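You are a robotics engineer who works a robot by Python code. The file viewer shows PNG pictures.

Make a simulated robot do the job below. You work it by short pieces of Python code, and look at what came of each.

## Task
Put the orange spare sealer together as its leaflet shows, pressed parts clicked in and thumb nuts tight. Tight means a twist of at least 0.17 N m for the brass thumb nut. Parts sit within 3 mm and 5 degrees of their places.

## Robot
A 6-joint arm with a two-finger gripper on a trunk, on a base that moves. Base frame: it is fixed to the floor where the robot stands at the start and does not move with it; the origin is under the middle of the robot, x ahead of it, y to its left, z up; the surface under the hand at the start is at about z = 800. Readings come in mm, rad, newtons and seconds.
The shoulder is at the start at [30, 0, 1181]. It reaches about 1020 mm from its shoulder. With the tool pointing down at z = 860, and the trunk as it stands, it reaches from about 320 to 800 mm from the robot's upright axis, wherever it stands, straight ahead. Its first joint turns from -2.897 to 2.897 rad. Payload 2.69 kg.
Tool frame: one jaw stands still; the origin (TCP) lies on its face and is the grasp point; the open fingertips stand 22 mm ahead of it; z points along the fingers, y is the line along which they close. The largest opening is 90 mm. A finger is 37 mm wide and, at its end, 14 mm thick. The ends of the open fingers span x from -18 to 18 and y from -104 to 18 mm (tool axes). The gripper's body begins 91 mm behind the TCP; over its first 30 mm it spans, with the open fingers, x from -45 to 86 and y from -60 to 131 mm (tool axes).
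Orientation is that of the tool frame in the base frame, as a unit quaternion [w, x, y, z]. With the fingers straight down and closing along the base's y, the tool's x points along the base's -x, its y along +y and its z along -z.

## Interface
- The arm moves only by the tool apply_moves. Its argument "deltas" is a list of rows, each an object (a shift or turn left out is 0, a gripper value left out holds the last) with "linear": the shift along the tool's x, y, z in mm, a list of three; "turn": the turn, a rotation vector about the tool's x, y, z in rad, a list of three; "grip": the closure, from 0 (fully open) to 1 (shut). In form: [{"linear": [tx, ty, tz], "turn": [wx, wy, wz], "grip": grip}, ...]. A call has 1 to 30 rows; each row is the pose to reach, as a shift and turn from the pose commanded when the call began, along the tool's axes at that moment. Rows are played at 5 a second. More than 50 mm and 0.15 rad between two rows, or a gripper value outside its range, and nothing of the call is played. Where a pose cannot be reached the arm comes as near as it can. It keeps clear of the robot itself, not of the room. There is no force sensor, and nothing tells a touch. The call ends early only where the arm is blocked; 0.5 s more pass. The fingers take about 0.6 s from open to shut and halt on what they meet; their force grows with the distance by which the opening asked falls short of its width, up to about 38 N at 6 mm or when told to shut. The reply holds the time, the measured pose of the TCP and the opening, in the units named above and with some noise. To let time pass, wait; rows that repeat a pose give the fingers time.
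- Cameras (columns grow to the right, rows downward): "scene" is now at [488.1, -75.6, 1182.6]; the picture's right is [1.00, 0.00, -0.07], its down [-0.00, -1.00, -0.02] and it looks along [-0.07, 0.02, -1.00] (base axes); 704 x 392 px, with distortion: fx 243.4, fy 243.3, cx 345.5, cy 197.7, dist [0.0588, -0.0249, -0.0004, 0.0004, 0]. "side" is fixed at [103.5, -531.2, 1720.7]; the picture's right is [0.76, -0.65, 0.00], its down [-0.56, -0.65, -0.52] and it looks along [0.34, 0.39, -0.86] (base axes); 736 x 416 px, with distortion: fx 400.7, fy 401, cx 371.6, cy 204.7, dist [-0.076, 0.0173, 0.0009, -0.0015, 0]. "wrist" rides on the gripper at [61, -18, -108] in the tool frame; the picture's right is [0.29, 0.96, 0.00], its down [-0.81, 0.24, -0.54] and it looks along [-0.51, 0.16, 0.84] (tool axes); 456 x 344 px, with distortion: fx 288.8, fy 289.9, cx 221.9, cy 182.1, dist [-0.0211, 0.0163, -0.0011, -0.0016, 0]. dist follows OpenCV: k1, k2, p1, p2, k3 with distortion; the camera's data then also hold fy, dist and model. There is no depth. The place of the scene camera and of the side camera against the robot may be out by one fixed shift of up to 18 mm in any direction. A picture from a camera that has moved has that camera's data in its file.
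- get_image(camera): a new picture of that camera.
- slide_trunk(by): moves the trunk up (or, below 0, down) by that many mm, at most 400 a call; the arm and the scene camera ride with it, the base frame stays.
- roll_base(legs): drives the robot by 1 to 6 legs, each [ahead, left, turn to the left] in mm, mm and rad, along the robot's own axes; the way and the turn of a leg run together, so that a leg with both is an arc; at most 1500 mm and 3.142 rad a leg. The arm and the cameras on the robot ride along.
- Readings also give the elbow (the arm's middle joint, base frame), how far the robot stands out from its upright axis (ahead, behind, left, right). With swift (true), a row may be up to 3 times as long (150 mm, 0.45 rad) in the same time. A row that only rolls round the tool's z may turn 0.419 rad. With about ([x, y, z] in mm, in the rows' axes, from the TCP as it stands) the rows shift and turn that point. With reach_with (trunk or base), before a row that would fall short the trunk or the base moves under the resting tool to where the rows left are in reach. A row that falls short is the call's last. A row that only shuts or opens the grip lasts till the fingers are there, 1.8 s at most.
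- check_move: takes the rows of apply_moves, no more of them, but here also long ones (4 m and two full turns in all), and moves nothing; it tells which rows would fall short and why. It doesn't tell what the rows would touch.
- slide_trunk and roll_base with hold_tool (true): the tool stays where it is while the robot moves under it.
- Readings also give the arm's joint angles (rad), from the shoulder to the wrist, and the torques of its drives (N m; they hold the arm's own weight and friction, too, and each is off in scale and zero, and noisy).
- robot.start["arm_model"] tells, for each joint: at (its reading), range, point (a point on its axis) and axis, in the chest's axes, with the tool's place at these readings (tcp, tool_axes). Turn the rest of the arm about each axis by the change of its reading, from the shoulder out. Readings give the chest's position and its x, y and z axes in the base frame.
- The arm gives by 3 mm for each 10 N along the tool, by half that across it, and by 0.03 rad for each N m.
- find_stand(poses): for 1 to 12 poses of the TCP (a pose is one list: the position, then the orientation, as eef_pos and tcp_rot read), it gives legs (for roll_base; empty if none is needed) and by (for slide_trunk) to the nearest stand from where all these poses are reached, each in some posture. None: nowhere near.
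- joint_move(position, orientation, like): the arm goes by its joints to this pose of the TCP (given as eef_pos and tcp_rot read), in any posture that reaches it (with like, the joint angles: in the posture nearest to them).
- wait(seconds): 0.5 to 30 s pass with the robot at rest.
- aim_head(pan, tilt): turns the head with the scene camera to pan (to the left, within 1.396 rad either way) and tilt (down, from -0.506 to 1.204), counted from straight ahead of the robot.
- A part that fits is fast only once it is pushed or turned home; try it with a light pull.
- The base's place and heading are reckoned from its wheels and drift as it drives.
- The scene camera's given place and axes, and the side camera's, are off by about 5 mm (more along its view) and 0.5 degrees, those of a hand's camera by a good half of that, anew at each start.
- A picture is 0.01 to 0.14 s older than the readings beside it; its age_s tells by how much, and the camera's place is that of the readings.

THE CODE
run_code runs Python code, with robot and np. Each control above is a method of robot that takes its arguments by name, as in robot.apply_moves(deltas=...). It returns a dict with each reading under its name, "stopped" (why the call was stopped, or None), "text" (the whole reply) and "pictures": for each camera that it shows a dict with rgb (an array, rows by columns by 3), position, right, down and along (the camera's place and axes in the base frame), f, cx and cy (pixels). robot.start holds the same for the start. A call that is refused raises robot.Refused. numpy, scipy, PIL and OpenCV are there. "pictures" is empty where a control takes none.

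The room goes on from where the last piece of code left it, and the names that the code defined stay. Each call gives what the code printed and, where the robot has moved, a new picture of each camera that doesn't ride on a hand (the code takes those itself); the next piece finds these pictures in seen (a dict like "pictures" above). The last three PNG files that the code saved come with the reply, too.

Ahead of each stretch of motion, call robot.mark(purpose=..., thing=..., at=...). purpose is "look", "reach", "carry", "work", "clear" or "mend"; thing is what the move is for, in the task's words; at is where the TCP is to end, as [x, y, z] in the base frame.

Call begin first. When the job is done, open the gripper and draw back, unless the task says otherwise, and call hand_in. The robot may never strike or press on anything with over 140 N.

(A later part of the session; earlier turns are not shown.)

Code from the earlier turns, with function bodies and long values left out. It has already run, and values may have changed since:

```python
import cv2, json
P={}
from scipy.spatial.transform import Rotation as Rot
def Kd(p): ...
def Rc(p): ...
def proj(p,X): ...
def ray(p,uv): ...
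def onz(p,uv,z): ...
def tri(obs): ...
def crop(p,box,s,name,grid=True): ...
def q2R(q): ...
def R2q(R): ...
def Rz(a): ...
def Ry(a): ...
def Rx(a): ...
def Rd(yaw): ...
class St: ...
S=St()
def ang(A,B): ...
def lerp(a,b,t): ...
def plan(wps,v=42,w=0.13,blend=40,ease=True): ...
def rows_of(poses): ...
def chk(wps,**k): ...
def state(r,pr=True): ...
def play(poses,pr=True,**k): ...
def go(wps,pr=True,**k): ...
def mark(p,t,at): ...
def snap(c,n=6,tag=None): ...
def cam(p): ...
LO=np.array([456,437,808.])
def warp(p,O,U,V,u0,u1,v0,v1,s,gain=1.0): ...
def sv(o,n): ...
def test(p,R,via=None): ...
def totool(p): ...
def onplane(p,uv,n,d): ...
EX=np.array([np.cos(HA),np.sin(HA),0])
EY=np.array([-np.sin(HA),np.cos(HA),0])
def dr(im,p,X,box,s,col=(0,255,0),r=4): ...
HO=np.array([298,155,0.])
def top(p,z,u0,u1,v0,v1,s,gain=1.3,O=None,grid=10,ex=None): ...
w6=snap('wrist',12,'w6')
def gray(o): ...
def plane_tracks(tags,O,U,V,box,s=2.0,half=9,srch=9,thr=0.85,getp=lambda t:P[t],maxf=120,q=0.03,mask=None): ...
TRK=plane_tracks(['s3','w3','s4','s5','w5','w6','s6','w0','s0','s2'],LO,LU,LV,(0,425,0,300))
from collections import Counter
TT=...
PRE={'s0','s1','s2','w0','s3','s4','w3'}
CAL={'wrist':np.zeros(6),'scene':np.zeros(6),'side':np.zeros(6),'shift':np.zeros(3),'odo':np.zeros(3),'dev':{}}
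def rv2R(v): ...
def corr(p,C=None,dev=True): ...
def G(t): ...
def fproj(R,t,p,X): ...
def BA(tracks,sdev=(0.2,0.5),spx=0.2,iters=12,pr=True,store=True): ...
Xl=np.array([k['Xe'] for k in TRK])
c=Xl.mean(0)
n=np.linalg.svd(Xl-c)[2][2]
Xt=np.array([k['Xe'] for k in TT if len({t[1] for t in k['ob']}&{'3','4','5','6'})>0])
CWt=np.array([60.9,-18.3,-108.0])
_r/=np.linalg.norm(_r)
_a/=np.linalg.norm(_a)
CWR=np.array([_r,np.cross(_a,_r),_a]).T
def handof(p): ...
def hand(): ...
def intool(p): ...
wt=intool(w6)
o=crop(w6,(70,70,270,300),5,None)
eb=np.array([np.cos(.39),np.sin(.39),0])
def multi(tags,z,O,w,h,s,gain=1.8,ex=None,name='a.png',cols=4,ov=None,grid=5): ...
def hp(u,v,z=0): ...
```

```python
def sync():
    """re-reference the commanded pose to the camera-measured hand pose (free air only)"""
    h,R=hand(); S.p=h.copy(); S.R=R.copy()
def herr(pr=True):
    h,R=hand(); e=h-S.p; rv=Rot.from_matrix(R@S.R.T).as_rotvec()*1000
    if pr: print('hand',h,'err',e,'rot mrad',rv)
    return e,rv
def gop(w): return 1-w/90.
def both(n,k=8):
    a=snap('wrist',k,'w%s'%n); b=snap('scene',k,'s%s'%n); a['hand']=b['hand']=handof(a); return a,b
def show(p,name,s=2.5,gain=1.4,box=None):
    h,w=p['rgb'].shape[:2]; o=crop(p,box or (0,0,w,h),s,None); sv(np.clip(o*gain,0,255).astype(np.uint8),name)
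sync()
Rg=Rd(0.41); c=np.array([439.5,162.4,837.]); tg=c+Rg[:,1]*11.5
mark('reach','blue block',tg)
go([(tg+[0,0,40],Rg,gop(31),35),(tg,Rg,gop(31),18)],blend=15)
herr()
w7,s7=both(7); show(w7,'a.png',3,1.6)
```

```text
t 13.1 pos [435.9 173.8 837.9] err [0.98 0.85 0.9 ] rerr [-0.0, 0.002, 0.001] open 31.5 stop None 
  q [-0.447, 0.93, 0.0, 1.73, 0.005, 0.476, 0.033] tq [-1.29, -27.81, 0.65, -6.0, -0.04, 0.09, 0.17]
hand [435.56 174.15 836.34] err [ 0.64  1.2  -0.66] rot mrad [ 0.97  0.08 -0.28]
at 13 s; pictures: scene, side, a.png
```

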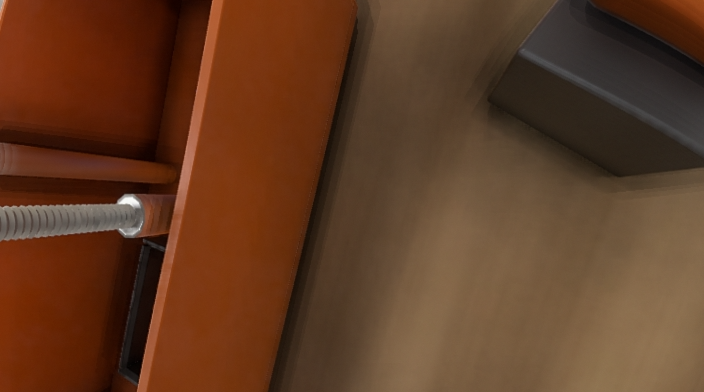

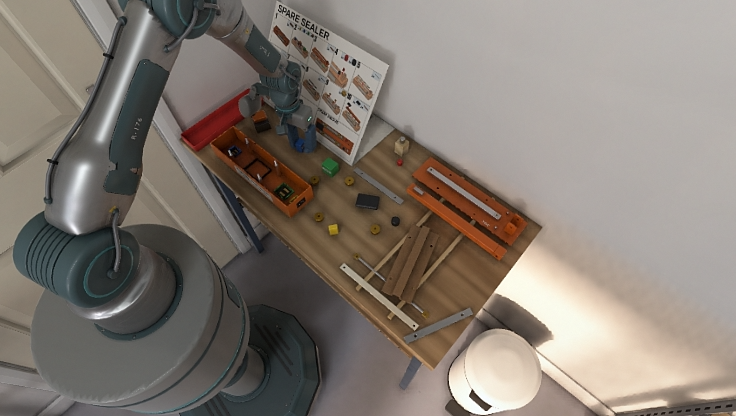

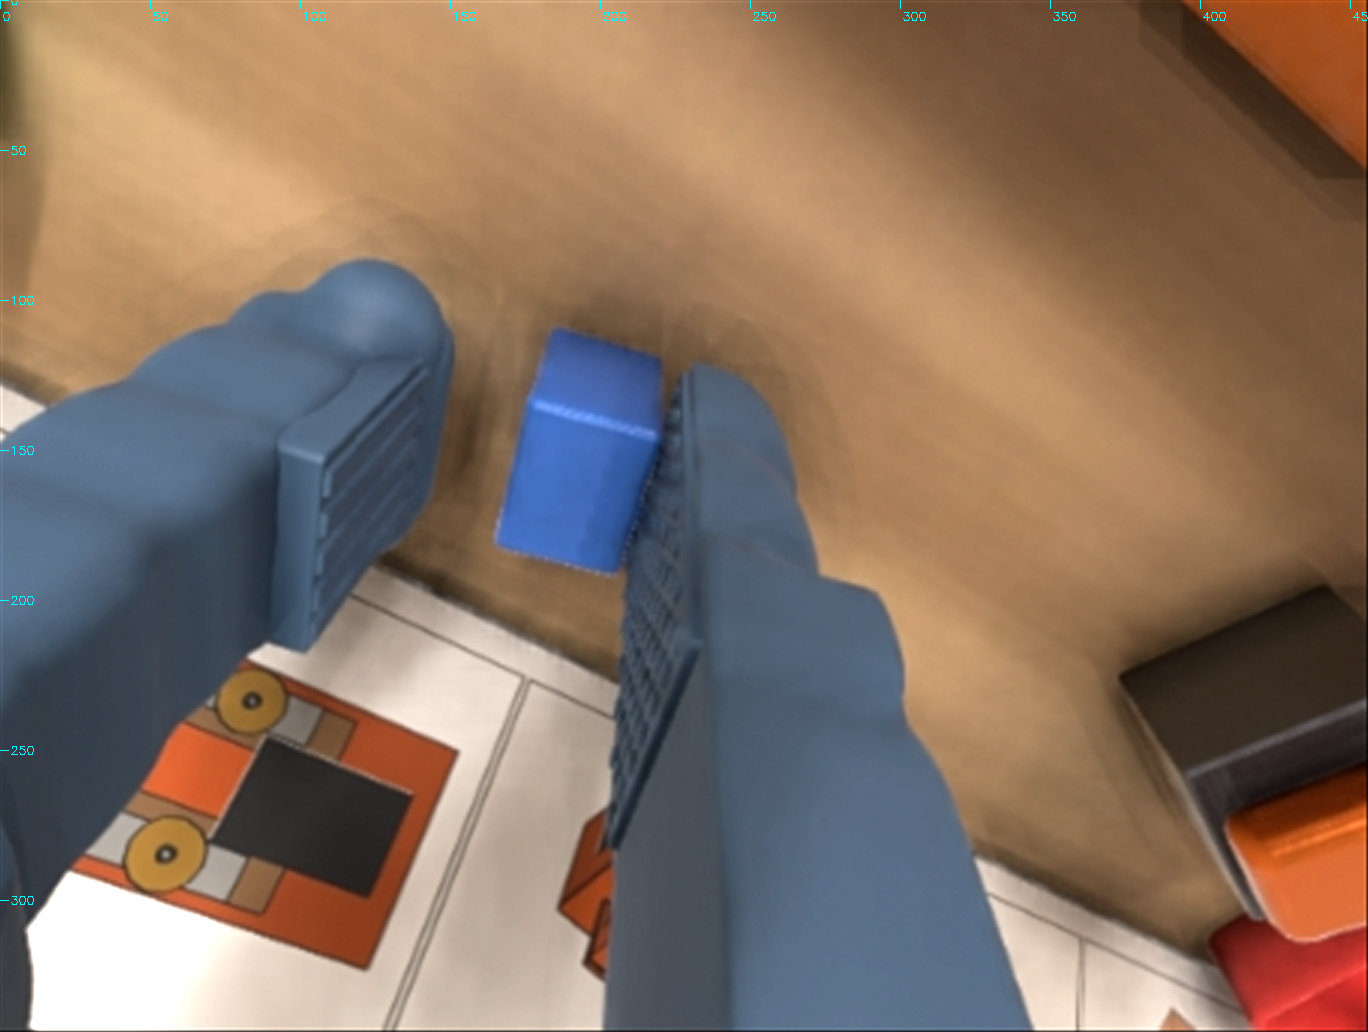

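```python
wt=intool(w7)
print(onplane(wt,np.array([(453,345),(445,420),(432,500),(428,368),(325,455),(312,640),(425,505)])/3,(0,1,0),-31.5))
print(onplane(wt,np.array([(428,368),(325,455),(372,325),(372,260)])/3,(1,0,0),15))
print('block top',onplane(wt,np.array([(532,402),(660,434),(618,572),(497,543)])/3,(0,0,1),836.3-833.3))
print('block bottom',onplane(wt,np.array([(555,328),(661,358)])/3,(0,0,1),836.3-803.5))
d7=snap('side',8,'d7'); show(d7,'a.png',10,1.6,(250,80,350,170))
```

```text
[[ 21.1  -31.5   -6.21]
 [  8.82 -31.5   -2.07]
 [ -4.41 -31.5   -1.22]
 [ 23.75 -31.5  -20.65]
 [ 30.71 -31.5  -54.81]
 [ 12.75 -31.5  -53.6 ]
 [ -1.94 -31.5   -6.82]]
[[ 15.   -34.9   -1.12]
 [ 15.   -38.91 -28.76]
 [ 15.   -44.72   7.72]
 [ 15.   -52.31  33.8 ]]
block top [[ 12.38 -21.1    3.  ]
 [ 12.85  -2.82   3.  ]
 [-11.47  -2.48   3.  ]
 [-11.68 -21.5    3.  ]]
block bottom [[ 12.88 -21.45  32.8 ]
 [ 12.98  -3.04  32.8 ]]
at 13 s; pictures: a.png
```

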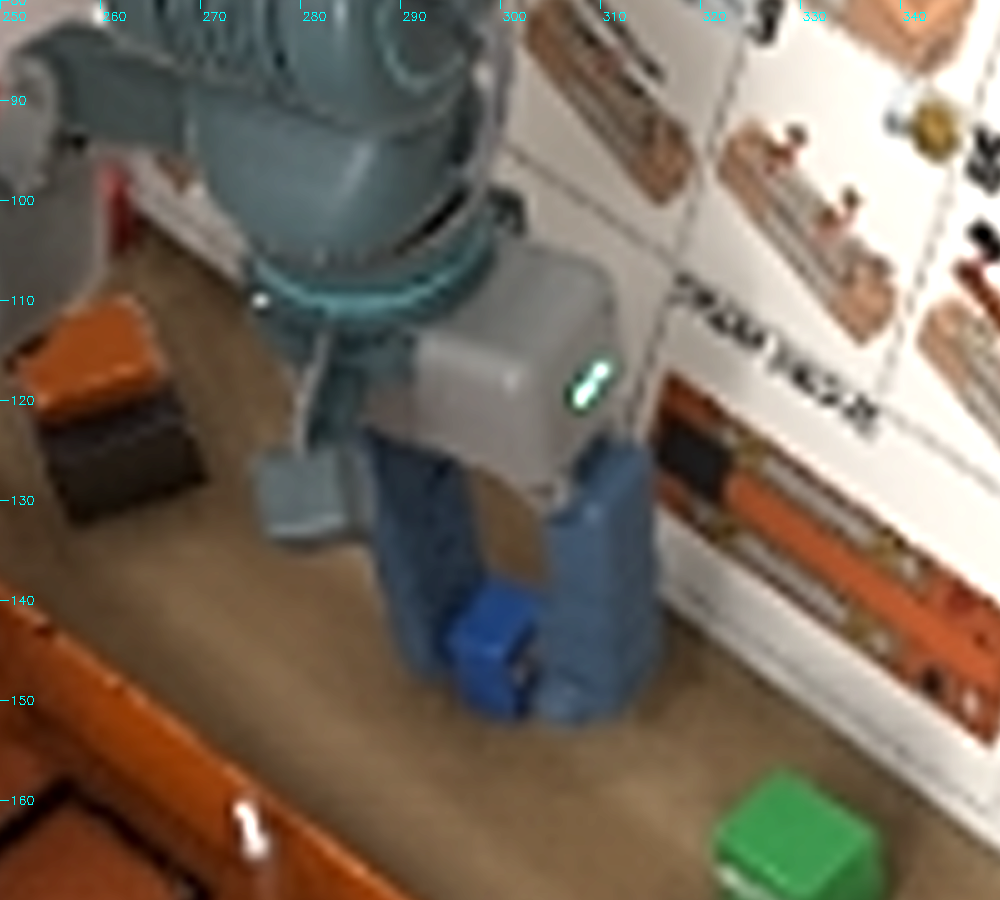

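```python
Xl=np.array([k['Xe'] for k in TRK]); c=np.median(Xl,0); 
for _ in range(3):
    n=np.linalg.svd(Xl-Xl.mean(0))[2][2]; d=(Xl-Xl.mean(0))@n; Xl=Xl[np.abs(d-np.median(d))<3*np.median(np.abs(d-np.median(d)))*1.5]
n=n*np.sign(n[2]); LO=LO-n*((LO-Xl.mean(0))@n); LU=np.cross([0,0,1],n); LU/=np.linalg.norm(LU); LV=np.cross(n,LU); print(LO,LU,LV,n)
# first guess of the side camera from a few clicked points
man=[{'X':np.array([394,43,812.]),'ob':{'s0':(299.4,125.1),'d0':(314.3,179.0),'s5':(405.3,336),'w5':(192,8.7)},'s':0.5},
{'X':np.array([464,-20,812.]),'ob':{'s0':(344.7,166.3),'d0':(349.3,179.9),'w5':(119,42.6),'w0':(342.3,74.3)},'s':0.5},
{'X':np.array([334,-56,812.]),'ob':{'s0':(261.3,190.6),'d0':(318.5,215.7)},'s':0.5},
{'X':np.array([421,-178,812.]),'ob':{'s0':(316.7,270.4),'d0':(374.6,228.2),'s1':(311.3,79.2)},'s':0.5},
{'X':np.array([320,-220,812.]),'ob':{'s0':(237,289.7),'d0':(344,267),'s1':(229.4,101.8)},'s':0.5},
{'X':np.array([680,-360,822.]),'ob':{'s0':(518.7,369.5),'d0':(486.4,199.4),'s1':(495.7,168.3)},'s':0.5},
{'X':np.array([330,122,879.]),'ob':{'s4':(230,363.3),'d0':(274.5,160.7),'s5':(365,282.5)},'s':0.6}]
C=BA(TRK+TT+man,pr=False)
TD=plane_tracks(['d0','w5','w3','s5','s4','w0','w6','w7'],LO,LU,LV,(0,425,0,300),getp=G,thr=0.8,srch=6)
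print(len(TD),Counter(t for k in TD for t in k['ob']))
C=BA(TRK+TT+man+TD)
CAL['side']=CAL['side'].copy()
def Gd(p):
    q=dict(p); q['tag']='d0'; return corr(q)
h,R=w7['hand']
X,e=tri([(corr(w7),(124,108.3)),(Gd(d7),(305.7,150.5))]); print(R.T@(X-h),e)
im=crop(d7,(270,110,330,170),16,None); im=np.clip(im*1.8,0,255).astype(np.uint8)
dr(im,Gd(d7),[h+R@np.array(v) for v in [(18,0,22),(18,14,22),(18,-43,22),(-18,-43,22)]],(270,110),16)
dr(im,Gd(d7),[h+R@np.array(v) for v in [(18,-43,0),(-18,-43,0),(13,-22,3),(13,-2,3)]],(270,110),16,(255,0,0)); sv(im,'a.png')
```

```text
[456.67 437.08 807.61] [ 0.12 -0.99  0.  ] [0.5  0.06 0.86] [-0.86 -0.11  0.5 ]
134 Counter({'w3': 115, 'd0': 103, 'w5': 85, 's4': 57, 's5': 55, 'w0': 44, 'w6': 20, 'w7': 4})
{'d0': (110, 0.08), 's0': (97, 0.07), 's1': (65, 0.07), 's2': (56, 0.09), 's3': (53, 0.03), 's4': (124, 0.04), 's5': (120, 0.07), 's6': (8, 0.03), 'w0': (105, 0.06), 'w3': (207, 0.04), 'w5': (172, 0.06), 'w6': (43, 0.06), 'w7': (4, 0.09)}
wrist [ 2.75 -1.11 -1.29  0.02 -5.95 -0.26] +- [0.87 0.69 0.54 1.13 0.66 0.53]
scene [ 3.93  0.33  1.77  2.47 -8.24 12.36] +- [0.26 0.52 0.26 0.53 0.99 0.44]
side [ 9.3  -1.93  1.51 -2.09 -2.24 -2.51] +- [1.64 1.83 1.44 1.61 1.5  1.05]
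shift [ 6.28 -4.66  4.25] +- [0.59 1.   0.69]
odo [-0.23 -0.51  1.51] +- [0.23 0.3  0.52]
{'d0': [0.0, -0.0, -0.0, -0.0, 0.0, 0.0], 's0': [0.0, -0.1, 0.1, -0.4, -0.2, -0.5], 's1': [0.0, -0.1, 0.0, -0.3, -0.0, -0.3], 's2': [-0.0, -0.1, 0.1, -0.3, -0.1, 0.9], 's3': [-0.1, 0.2, -0.0, 0.3, 0.3, 0.0], 's4': [0.0, 0.2, -0.0, 0.1, -0.2, -0.0], 's5': [0.0, 0.0, -0.2, 0.1, 0.2, 0.1], 's6': [0.0, -0.0, 0.1, -0.0, -0.1, 0.1], 'w0': [0.1, 0.1, -0.6, -0.4, 0.0, -0.2], 'w3': [-0.1, -0.1, 0.3, -0.2, -0.2, -0.0], 'w5': [-0.2, 0.4, -0.0, -0.1, 0.8, 0.7], 'w6': [0.2, 0.1, 0.4, 0.9, -0.6, -0.2], 'w7': [-0.0, -0.5, -0.1, -0.3, 0.1, -0.4]}
[ 17.91 -43.8    5.85] [1.74, 1.74]
at 13 s; pictures: a.png
```

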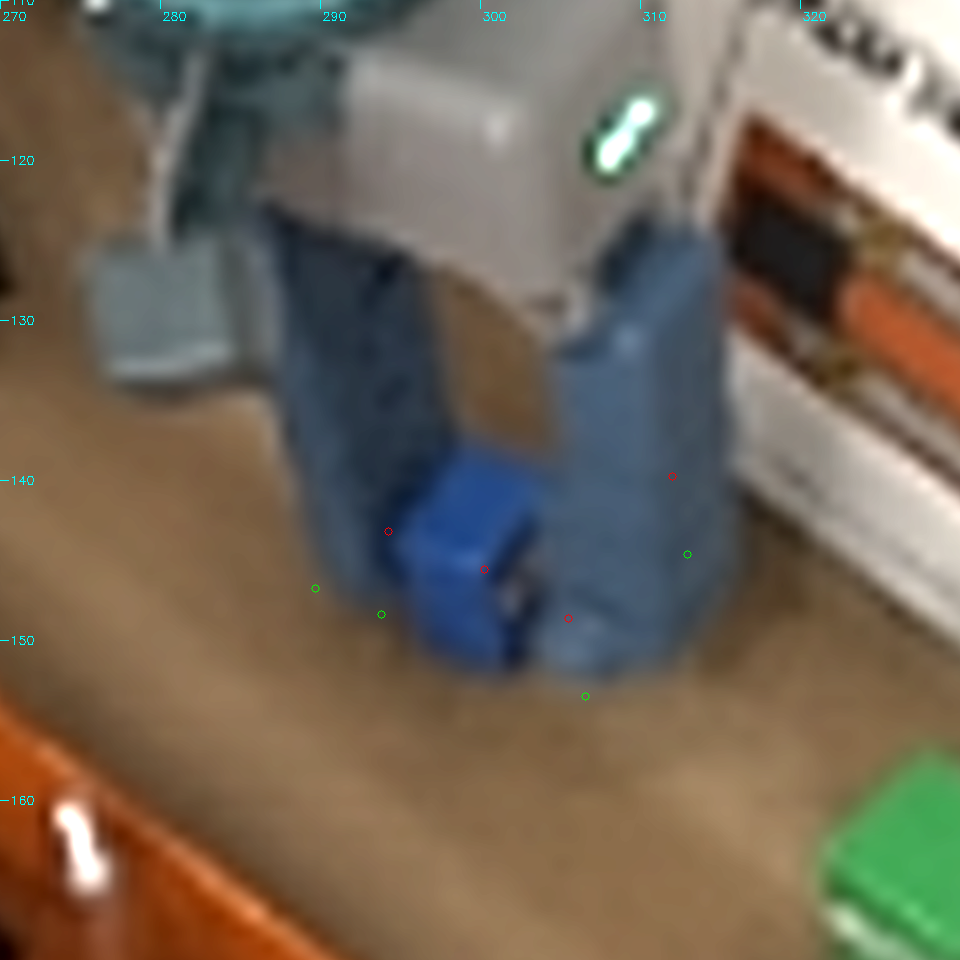

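```python
mark('look','blue block',S.p)
r=robot.aim_head(pan=-0.5,tilt=0.5); state(r)
w8,s8=both(8); show(s8,'a.png',2,1.5)
```

```text
t 14.6 pos [435.9 173.8 837.9] err [0.98 0.85 0.9 ] rerr [-0.0, 0.002, 0.001] open 31.5 stop None 
  q [-0.447, 0.932, 0.0, 1.73, 0.005, 0.476, 0.033] tq [-1.79, -28.73, -0.09, -5.88, -0.08, 0.0, 0.01]
at 15 s; pictures: scene, side, a.png
```

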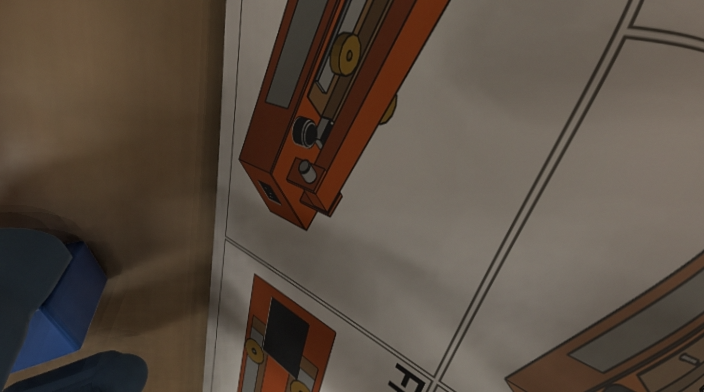

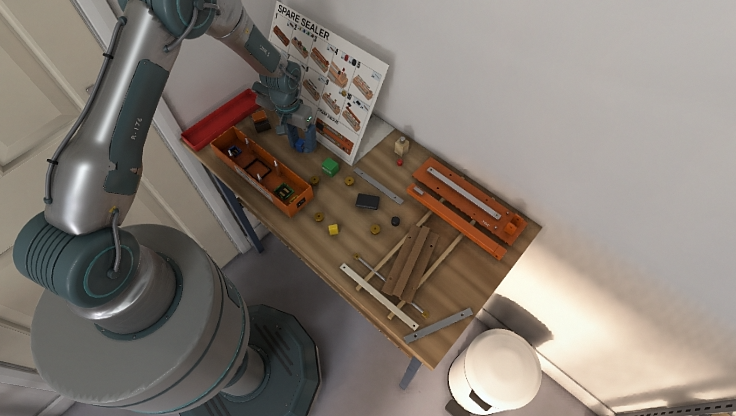

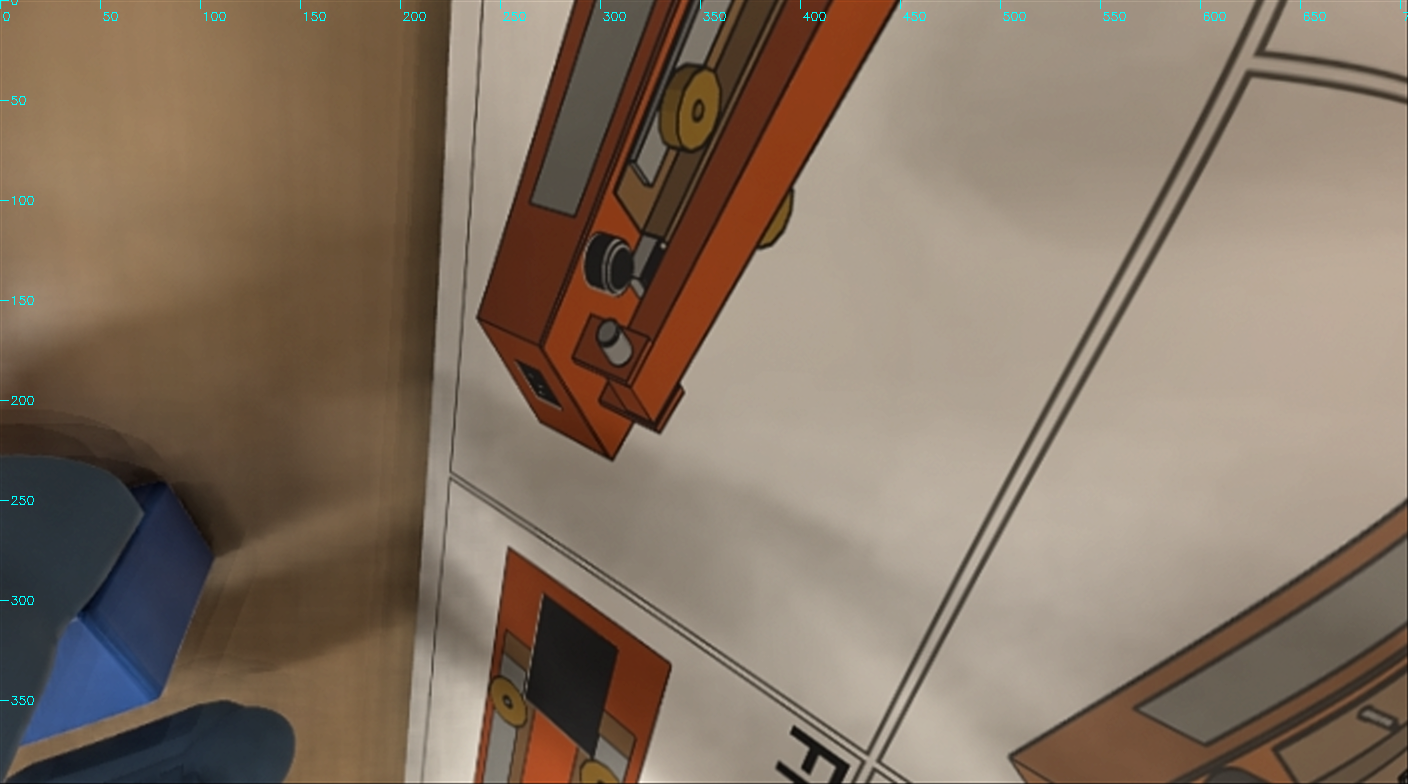

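```python
def ht(p):
    """corrected picture with camera pose in the tool frame"""
    q=corr(p); h,R=p['hand']
    if p['cam']=='wrist': return intool(p)
    q['position']=R.T@(q['position']-h)
    for k in('right','down','along'): q[k]=R.T@q[k]
    return q
st=ht(s8); wt=ht(w8); print(st['position'],wt['position'])
show(s8,'a.png',7,2.6,(0,215,180,392))
# silhouettes along tool x, seen in y-z
for p,uvs in [(st,[(5,388),(50,368),(95,354),(112,350)]),(wt,[(151,115),(148.3,140),(144,167)])]:
    D=ray(p,uvs); print([round(float(d[1]/d[2]),3) for d in D])
print('block',onplane(st,[(39.5,308),(80,349)],(0,0,1),3.0),onplane(st,[(82,240),(107,278)],(0,0,1),32.8))
print('ear',tri([(wt,(124,108.3))]+[({**st,'position':st['position']*[-1,1,1],'right':st['right']*[-1,1,1],'down':st['down']*[-1,1,1],'along':st['along']*[-1,1,1]},(125,374))]))
```

```text
[-60.49  50.54 -72.4 ] [  63.25  -16.14 -108.49]
[-1.023, -0.997, -1.009, -1.022]
[-0.148, -0.142, -0.14]
block [[-11.63  -3.41   3.  ]
 [-12.6  -21.54   3.  ]] [[-13.07  -2.29  32.8 ]
 [-13.21 -20.42  32.8 ]]
ear (array([ 14.83, -44.36,   7.57]), [0.24, 0.24])
at 15 s; pictures: a.png
```

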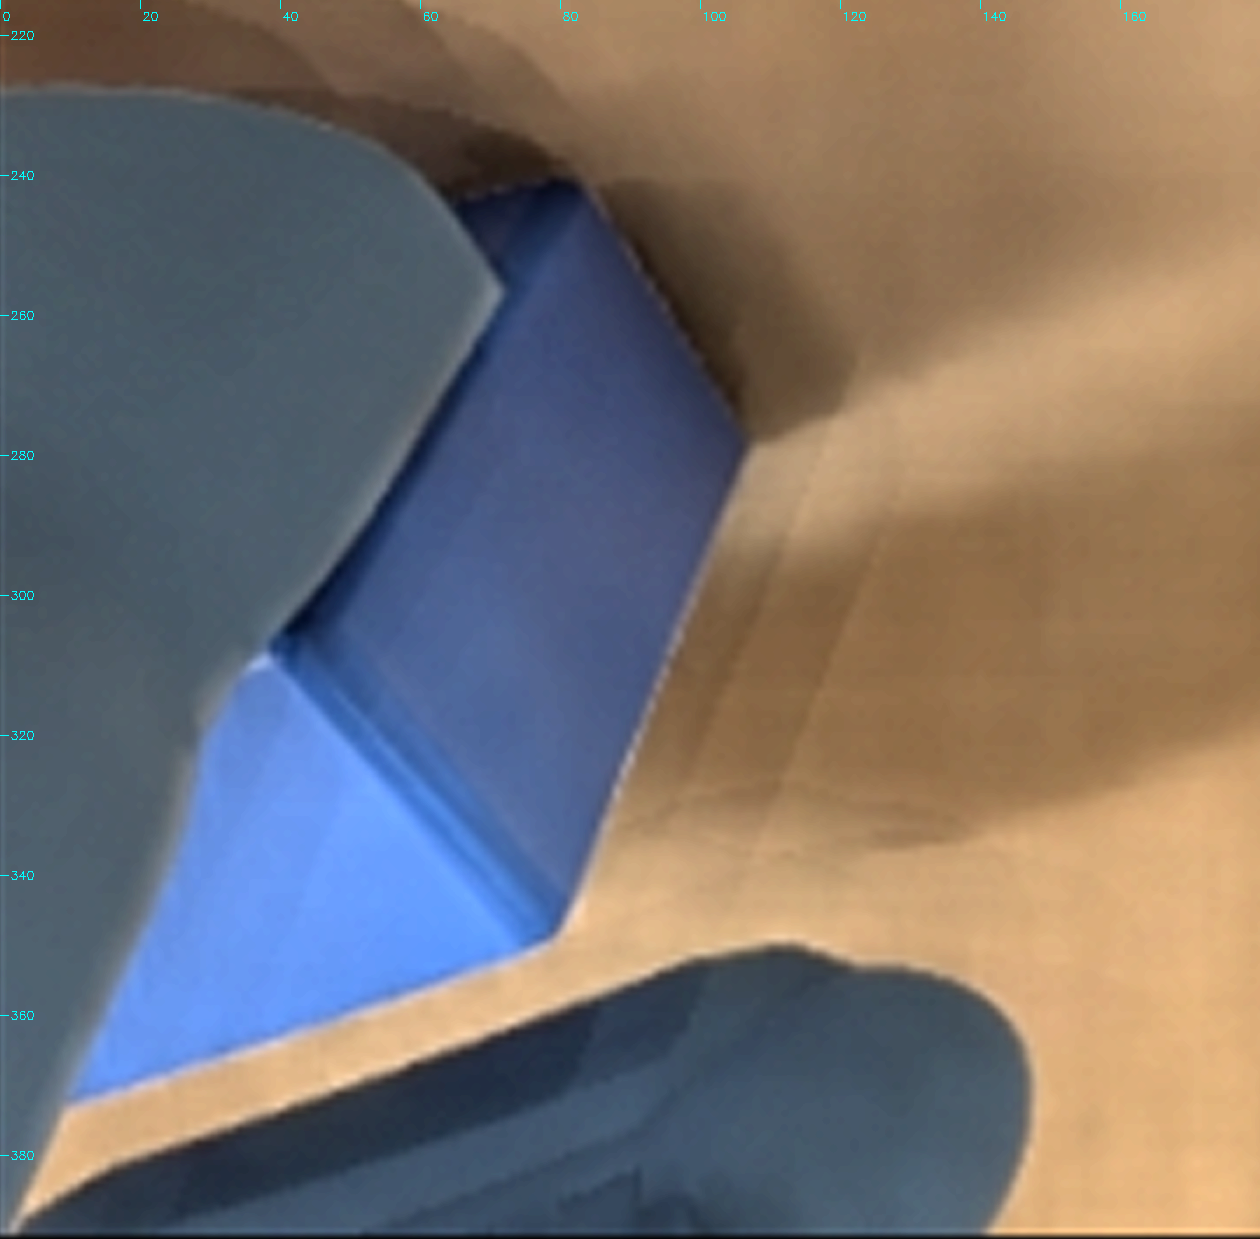

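```python
def grip(g,shift=None):
    p=S.p if shift is None else S.p+shift
    if shift is not None: return play([(p,S.R,g),(p,S.R,g),(p,S.R,g)])
    return play([(p,S.R,g)])
mark('reach','blue block',S.p-S.R[:,1]*1.2)
grip(1.0,-S.R[:,1]*1.2)
herr()
w9,s9=both(9); show(w9,'a.png',5,1.8,(90,70,290,250)); show(s9,'b.png',5,2.2,(0,200,200,392))
```

```text
t 15.3 pos [436.4 173.3 838.4] err [1.01 1.45 1.4 ] rerr [-0.0, 0.002, 0.001] open 18.5 stop None 
  q [-0.447, 0.93, 0.0, 1.728, 0.003, 0.48, 0.033] tq [-1.31, -28.28, 0.16, -5.57, -0.07, 0.04, 0.04]
hand [436.14 171.88 838.13] err [0.75 0.04 1.13] rot mrad [2.07 1.06 0.03]
at 15 s; pictures: scene, side, a.png, b.png
```

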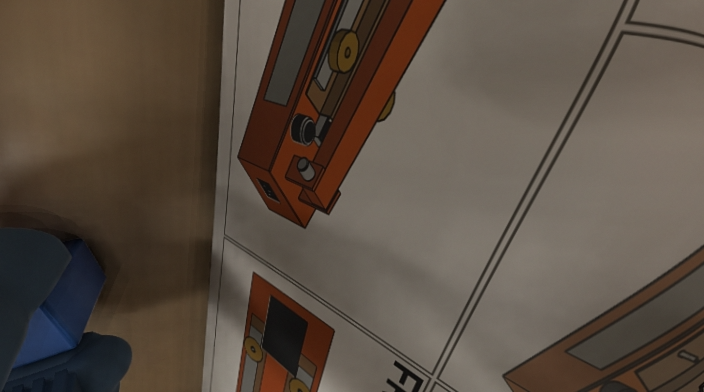

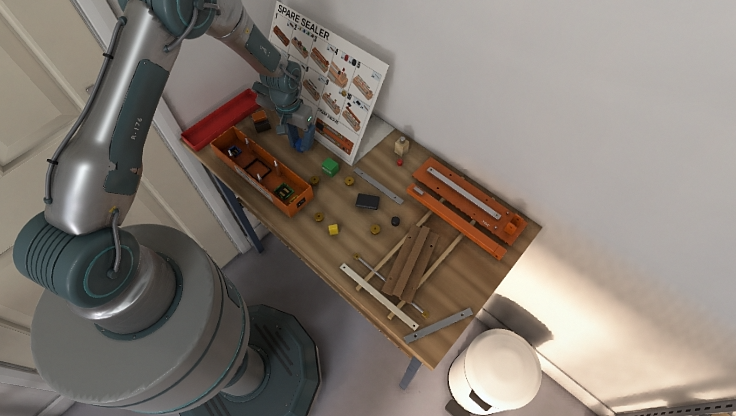

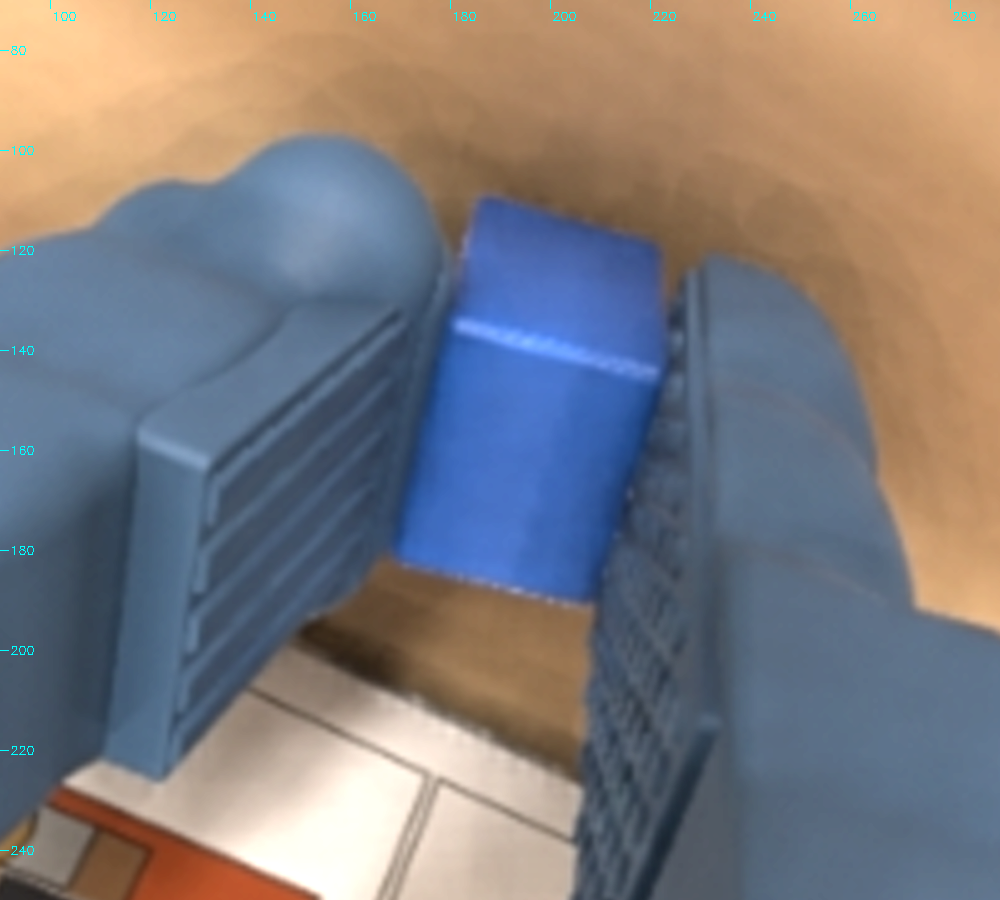

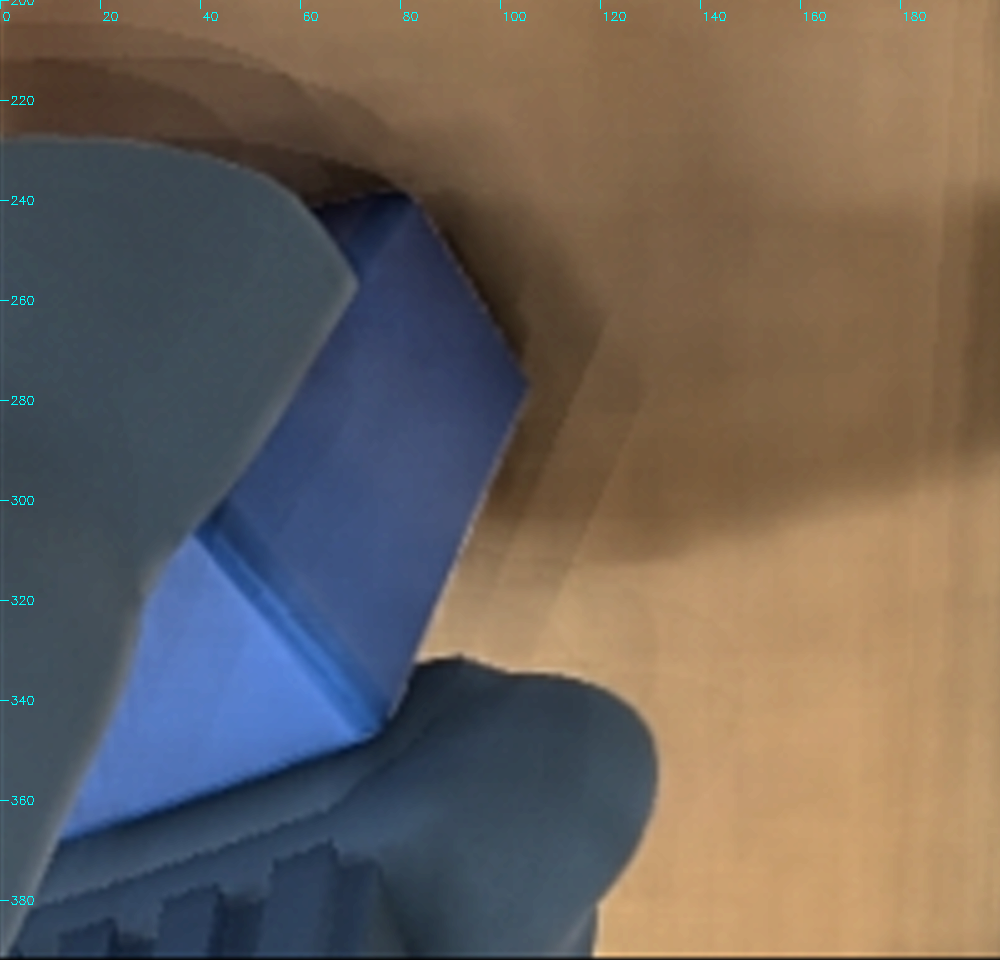

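```python
for t in('w7','w8','w9'): print(t,P[t]['hand'][0],P[t]['rd']['eef_pos'],P[t]['cmd'][0])
T2=plane_tracks(['s8','s9','w7','w8','w9','w6','s5','w3','s4'],LO,LU,LV,(60,425,0,130),getp=G,thr=0.85,srch=4,s=3,half=6)
print(len(T2),Counter(t for k in T2 for t in k['ob']))
C=BA(TRK+TT+man+TD+T2,sdev=(1.0,1.0),store=False)
```

```text
w7 [435.56 174.15 836.34] [435.9, 173.8, 837.9] [434.92 172.95 837.  ]
w8 [435.55 174.16 836.34] [435.9, 173.8, 837.9] [434.92 172.95 837.  ]
w9 [436.14 171.88 838.13] [436.4, 173.3, 838.4] [435.39 171.85 837.  ]
54 Counter({'s5': 50, 'w3': 50, 's4': 40, 's8': 14, 'w6': 14, 's9': 13, 'w7': 8, 'w8': 8, 'w9': 5})
{'d0': (110, 0.08), 's0': (97, 0.07), 's1': (65, 0.07), 's2': (56, 0.08), 's3': (53, 0.03), 's4': (164, 0.04), 's5': (170, 0.06), 's6': (8, 0.02), 's8': (14, 0.06), 's9': (13, 0.04), 'w0': (105, 0.06), 'w3': (257, 0.05), 'w5': (172, 0.06), 'w6': (57, 0.06), 'w7': (12, 0.08), 'w8': (8, 0.09), 'w9': (5, 0.1)}
wrist [ 3.24 -2.63  0.75 -1.05 -5.08  0.4 ] +- [1.18 1.14 1.1  1.63 1.13 1.1 ]
scene [ 3.67 -0.14  1.66  3.4  -6.71 12.34] +- [0.85 1.37 0.82 0.94 1.53 0.99]
side [ 8.97  0.45  4.52 -0.72 -2.35 -2.23] +- [2.33 2.44 2.44 2.06 1.91 1.64]
shift [ 6.48 -4.59  1.66] +- [1.34 1.72 1.41]
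odo [-0.55 -0.58  1.05] +- [0.62 0.69 0.75]
{'d0': [0.1, -0.0, -0.0, 0.0, 0.0, 0.0], 's0': [-0.1, -0.1, 0.1, -0.6, -0.3, -0.2], 's1': [0.1, -0.3, 0.3, 0.1, 0.1, -0.7], 's2': [-0.3, -0.2, 0.3, 0.0, -0.2, 0.8], 's3': [-0.1, 0.2, 0.3, 0.6, 0.7, -0.3], 's4': [0.2, 0.3, 0.1, -0.0, 0.2, 0.1], 's5': [-0.2, -0.2, -0.4, 0.2, 0.0, -0.2], 's6': [0.1, -0.2, 0.2, 0.1, -0.2, 0.2], 's8': [0.2, 0.3, -0.4, -0.4, -0.1, 0.2], 's9': [0.2, 0.2, -0.4, -0.2, -0.2, 0.4], 'w0': [0.5, 0.2, -1.3, -0.5, -0.7, 0.5], 'w3': [-0.4, -0.2, 0.3, -0.3, 0.1, -0.0], 'w5': [-0.8, 0.2, -0.1, -0.5, 1.3, -0.0], 'w6': [0.7, 0.1, 0.4, 0.9, -0.6, -0.1], 'w7': [-0.1, -0.6, 0.4, 0.4, 0.1, -0.3], 'w8': [-0.2, -0.6, 0.5, 0.3, -0.0, -0.5], 'w9': [-0.2, 1.2, -0.8, -0.4, 0.0, 0.1]}
at 15 s; pictures: none, as the robot has not moved
```

```python
show(w9,'a.png',3,1.8)
wt=intool(w9)
print(onplane(wt,[(155,97),(124,106),(110,113),(90,118),(60,128),(30,140),(0,152)],(1,0,0),16))
for t in ('s8','s9'): print(P[t]['position'])
sv(np.hstack([top(G(t),863,-50,55,-175,175,3.5,1.6,grid=10) for t in ('s5','s4','s6','s0')]),'b.png')
```

```text
[[ 16.   -36.    28.88]
 [ 16.   -44.51   7.69]
 [ 16.   -46.77  -2.71]
 [ 16.   -50.87 -11.33]
 [ 16.   -55.3  -23.74]
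 [ 16.   -58.31 -34.71]
 [ 16.   -60.71 -43.55]]
[460.4 248.6 903.9]
[460.9 248.2 904.4]
at 15 s; pictures: a.png, b.png
```

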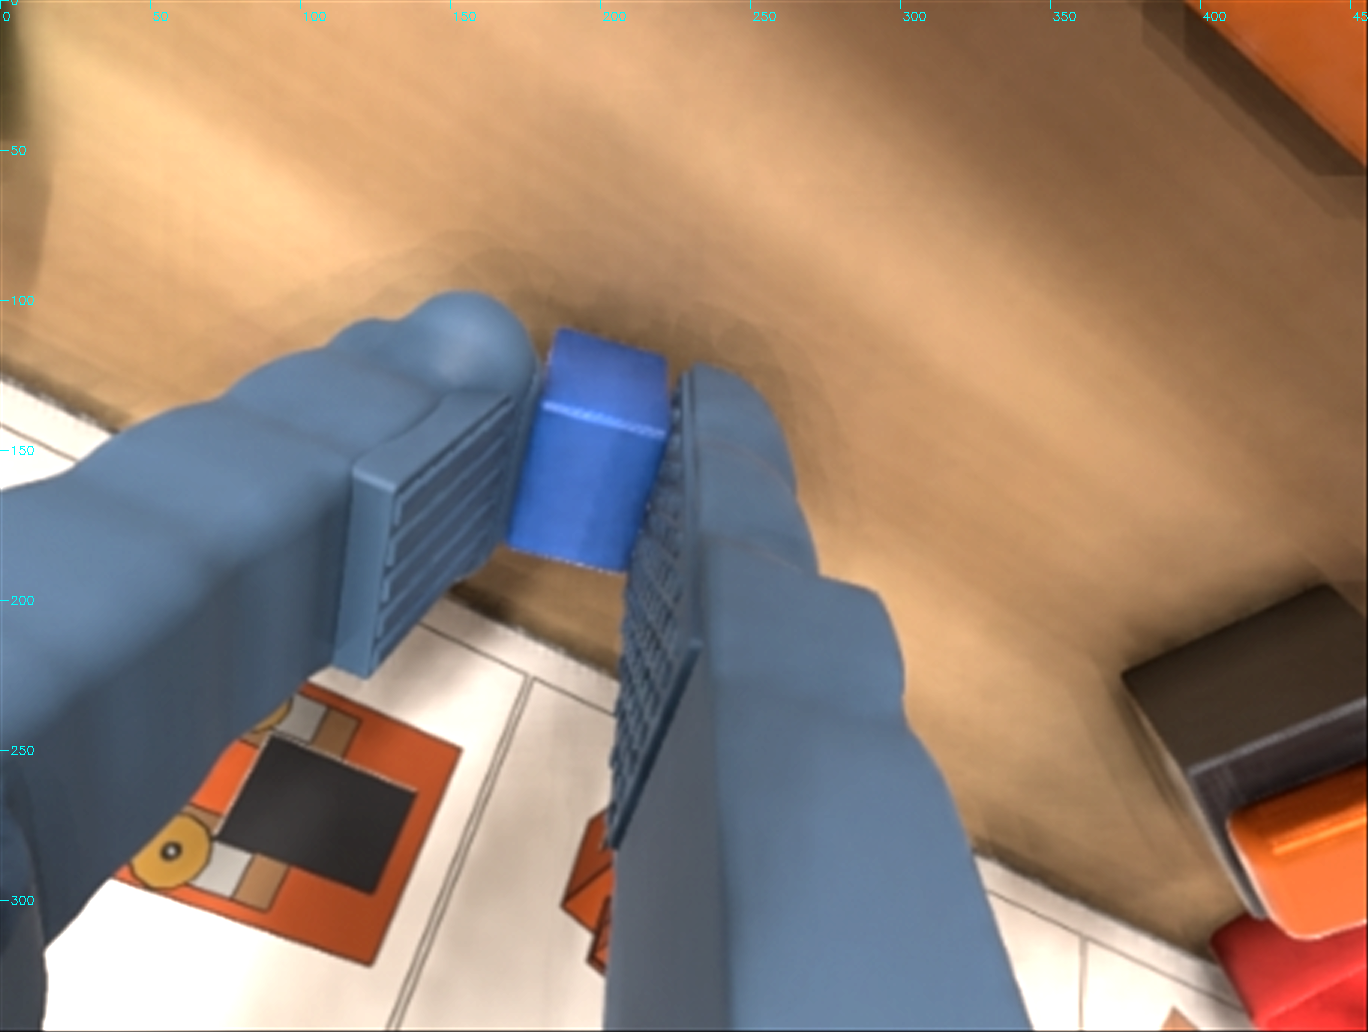

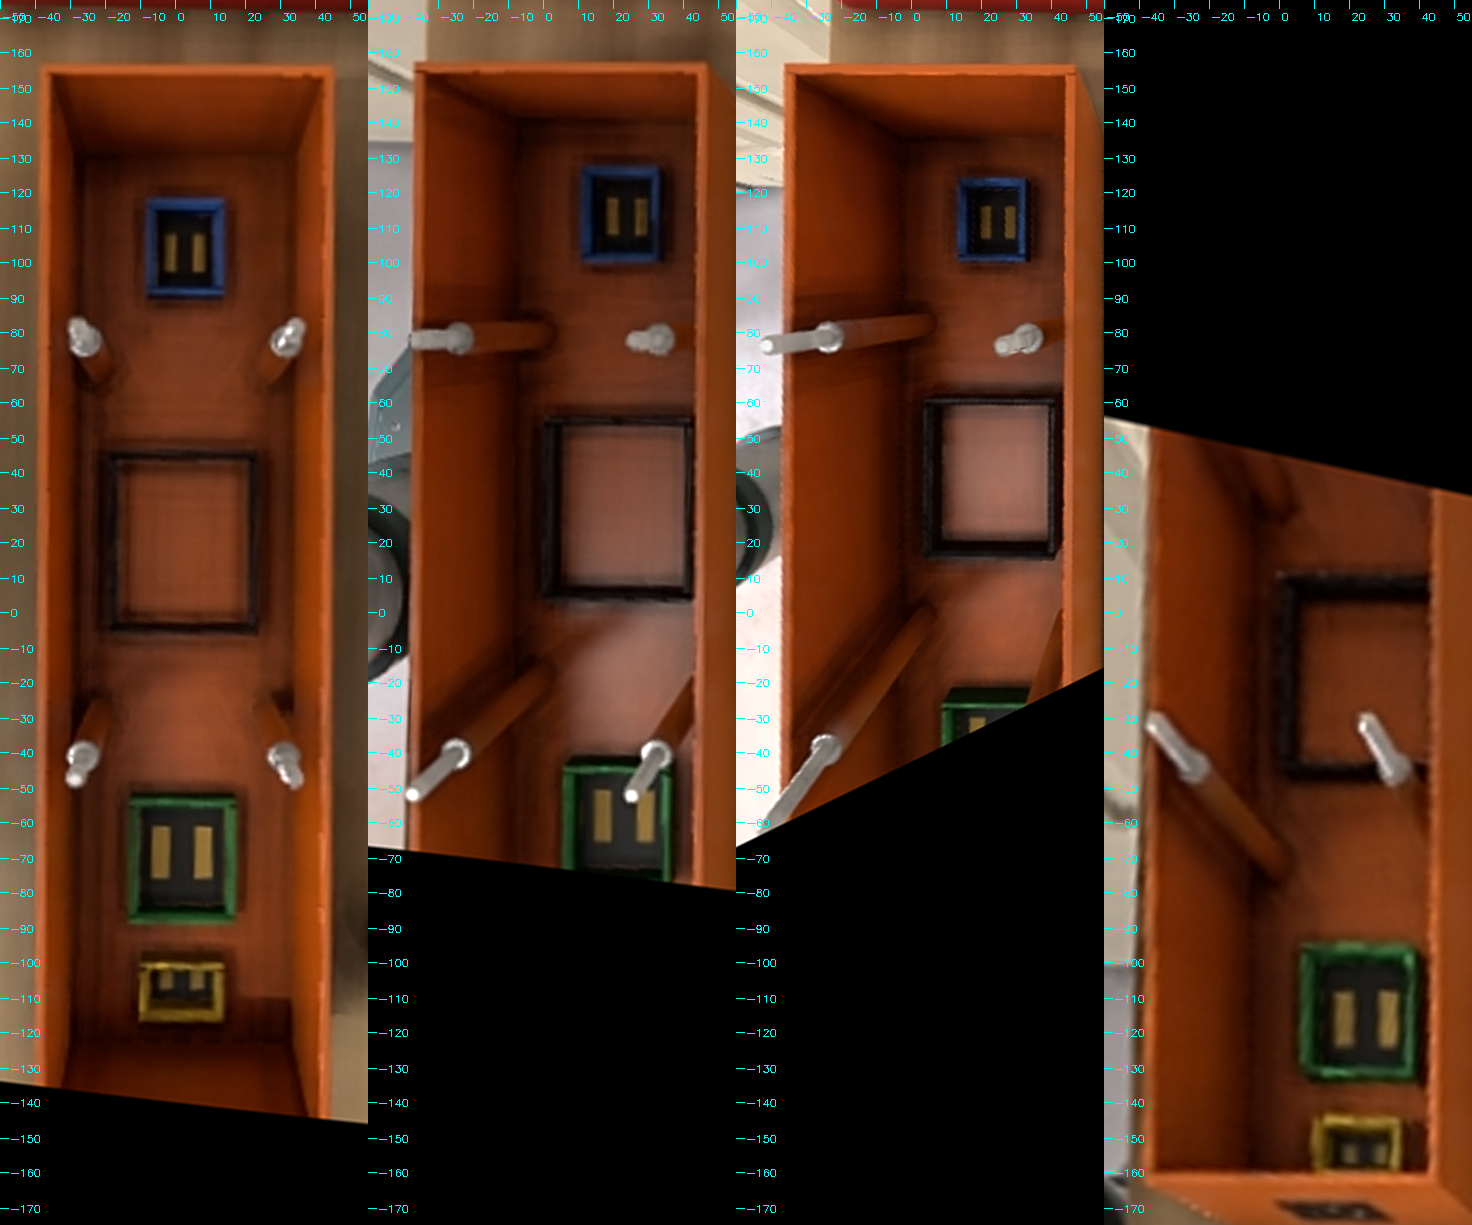

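```python
print('wall',onz(G('s4'),[(400,12),(440,13)],803.5))
LOG=[]
def est(pr=True):
    """best guess of the hand pose: mean of TCP reading and wrist camera place"""
    h,R=hand(); e=np.array(S.last['eef_pos']); m=0.35*h+0.65*e
    LOG.append((S.p.copy(),S.R.copy(),e,h,R,S.last['joint angles']))
    if pr: print('hand',m,'- cmd',m-S.p,'cam-eef',h-e,'rot mrad',Rot.from_matrix(R@S.R.T).as_rotvec()*1000)
    return m,R
m,R=est()
BIAS=np.array([0.85,0.9,0.7])
S.p=S.p+BIAS   # re-reference: commanded pose = expected true pose
c=np.array([439.6,163.4,837.3]); Rg=Rd(0.41+np.pi/2); tg=c+Rg[:,1]*14.5
p0=S.p.copy()
wp=[(p0+S.R[:,1]*1.5+[0,0,8],None,gop(34),8),(p0+S.R[:,1]*1.5+[0,0,28],None,gop(38),15),(c+Rd(1.2)[:,1]*13+[0,0,36],Rd(1.2),gop(38)),(tg+[0,0,28],Rg,gop(36)),(tg,Rg,gop(36),14)]
chk(wp)
mark('mend','blue block',tg)
grip(gop(32))
go(wp,blend=5)
est()
w10,s10=both(10); show(w10,'a.png',3,1.6); show(s10,'b.png',2,1.6)
```

```text
wall [[458.43 475.53 803.5 ]
 [505.28 481.95 803.5 ]]
hand [436.31 172.8  838.31] - cmd [0.92 0.96 1.31] cam-eef [-0.26 -1.42 -0.27] rot mrad [2.07 1.06 0.03]
every row is in reach
t 16.3 pos [435.  171.9 836.9] err [-1.24 -0.85 -0.8 ] rerr [-0.001, 0.004, 0.001] open 31.5 stop None 
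  q [-0.445, 0.93, 0.0, 1.73, 0.003, 0.478, 0.033] tq [-0.64, -27.84, 0.18, -5.95, -0.12, 0.04, -0.01]
t 20.3 pos [424.9 157.4 837.7] err [-1.4  -0.22  0.4 ] rerr [0.005, -0.003, 0.0] open 36.2 stop None 
  q [-0.426, 0.909, 0.0, 1.789, 0.009, 0.435, -1.562] tq [-1.15, -27.73, 0.28, -5.08, 0.05, 0.06, 0.1]
hand [425.14 157.04 837.19] - cmd [-1.16 -0.58 -0.11] cam-eef [ 0.68 -1.03 -1.47] rot mrad [ 4.49 -4.61 -0.79]
at 20 s; pictures: scene, side, a.png, b.png
```

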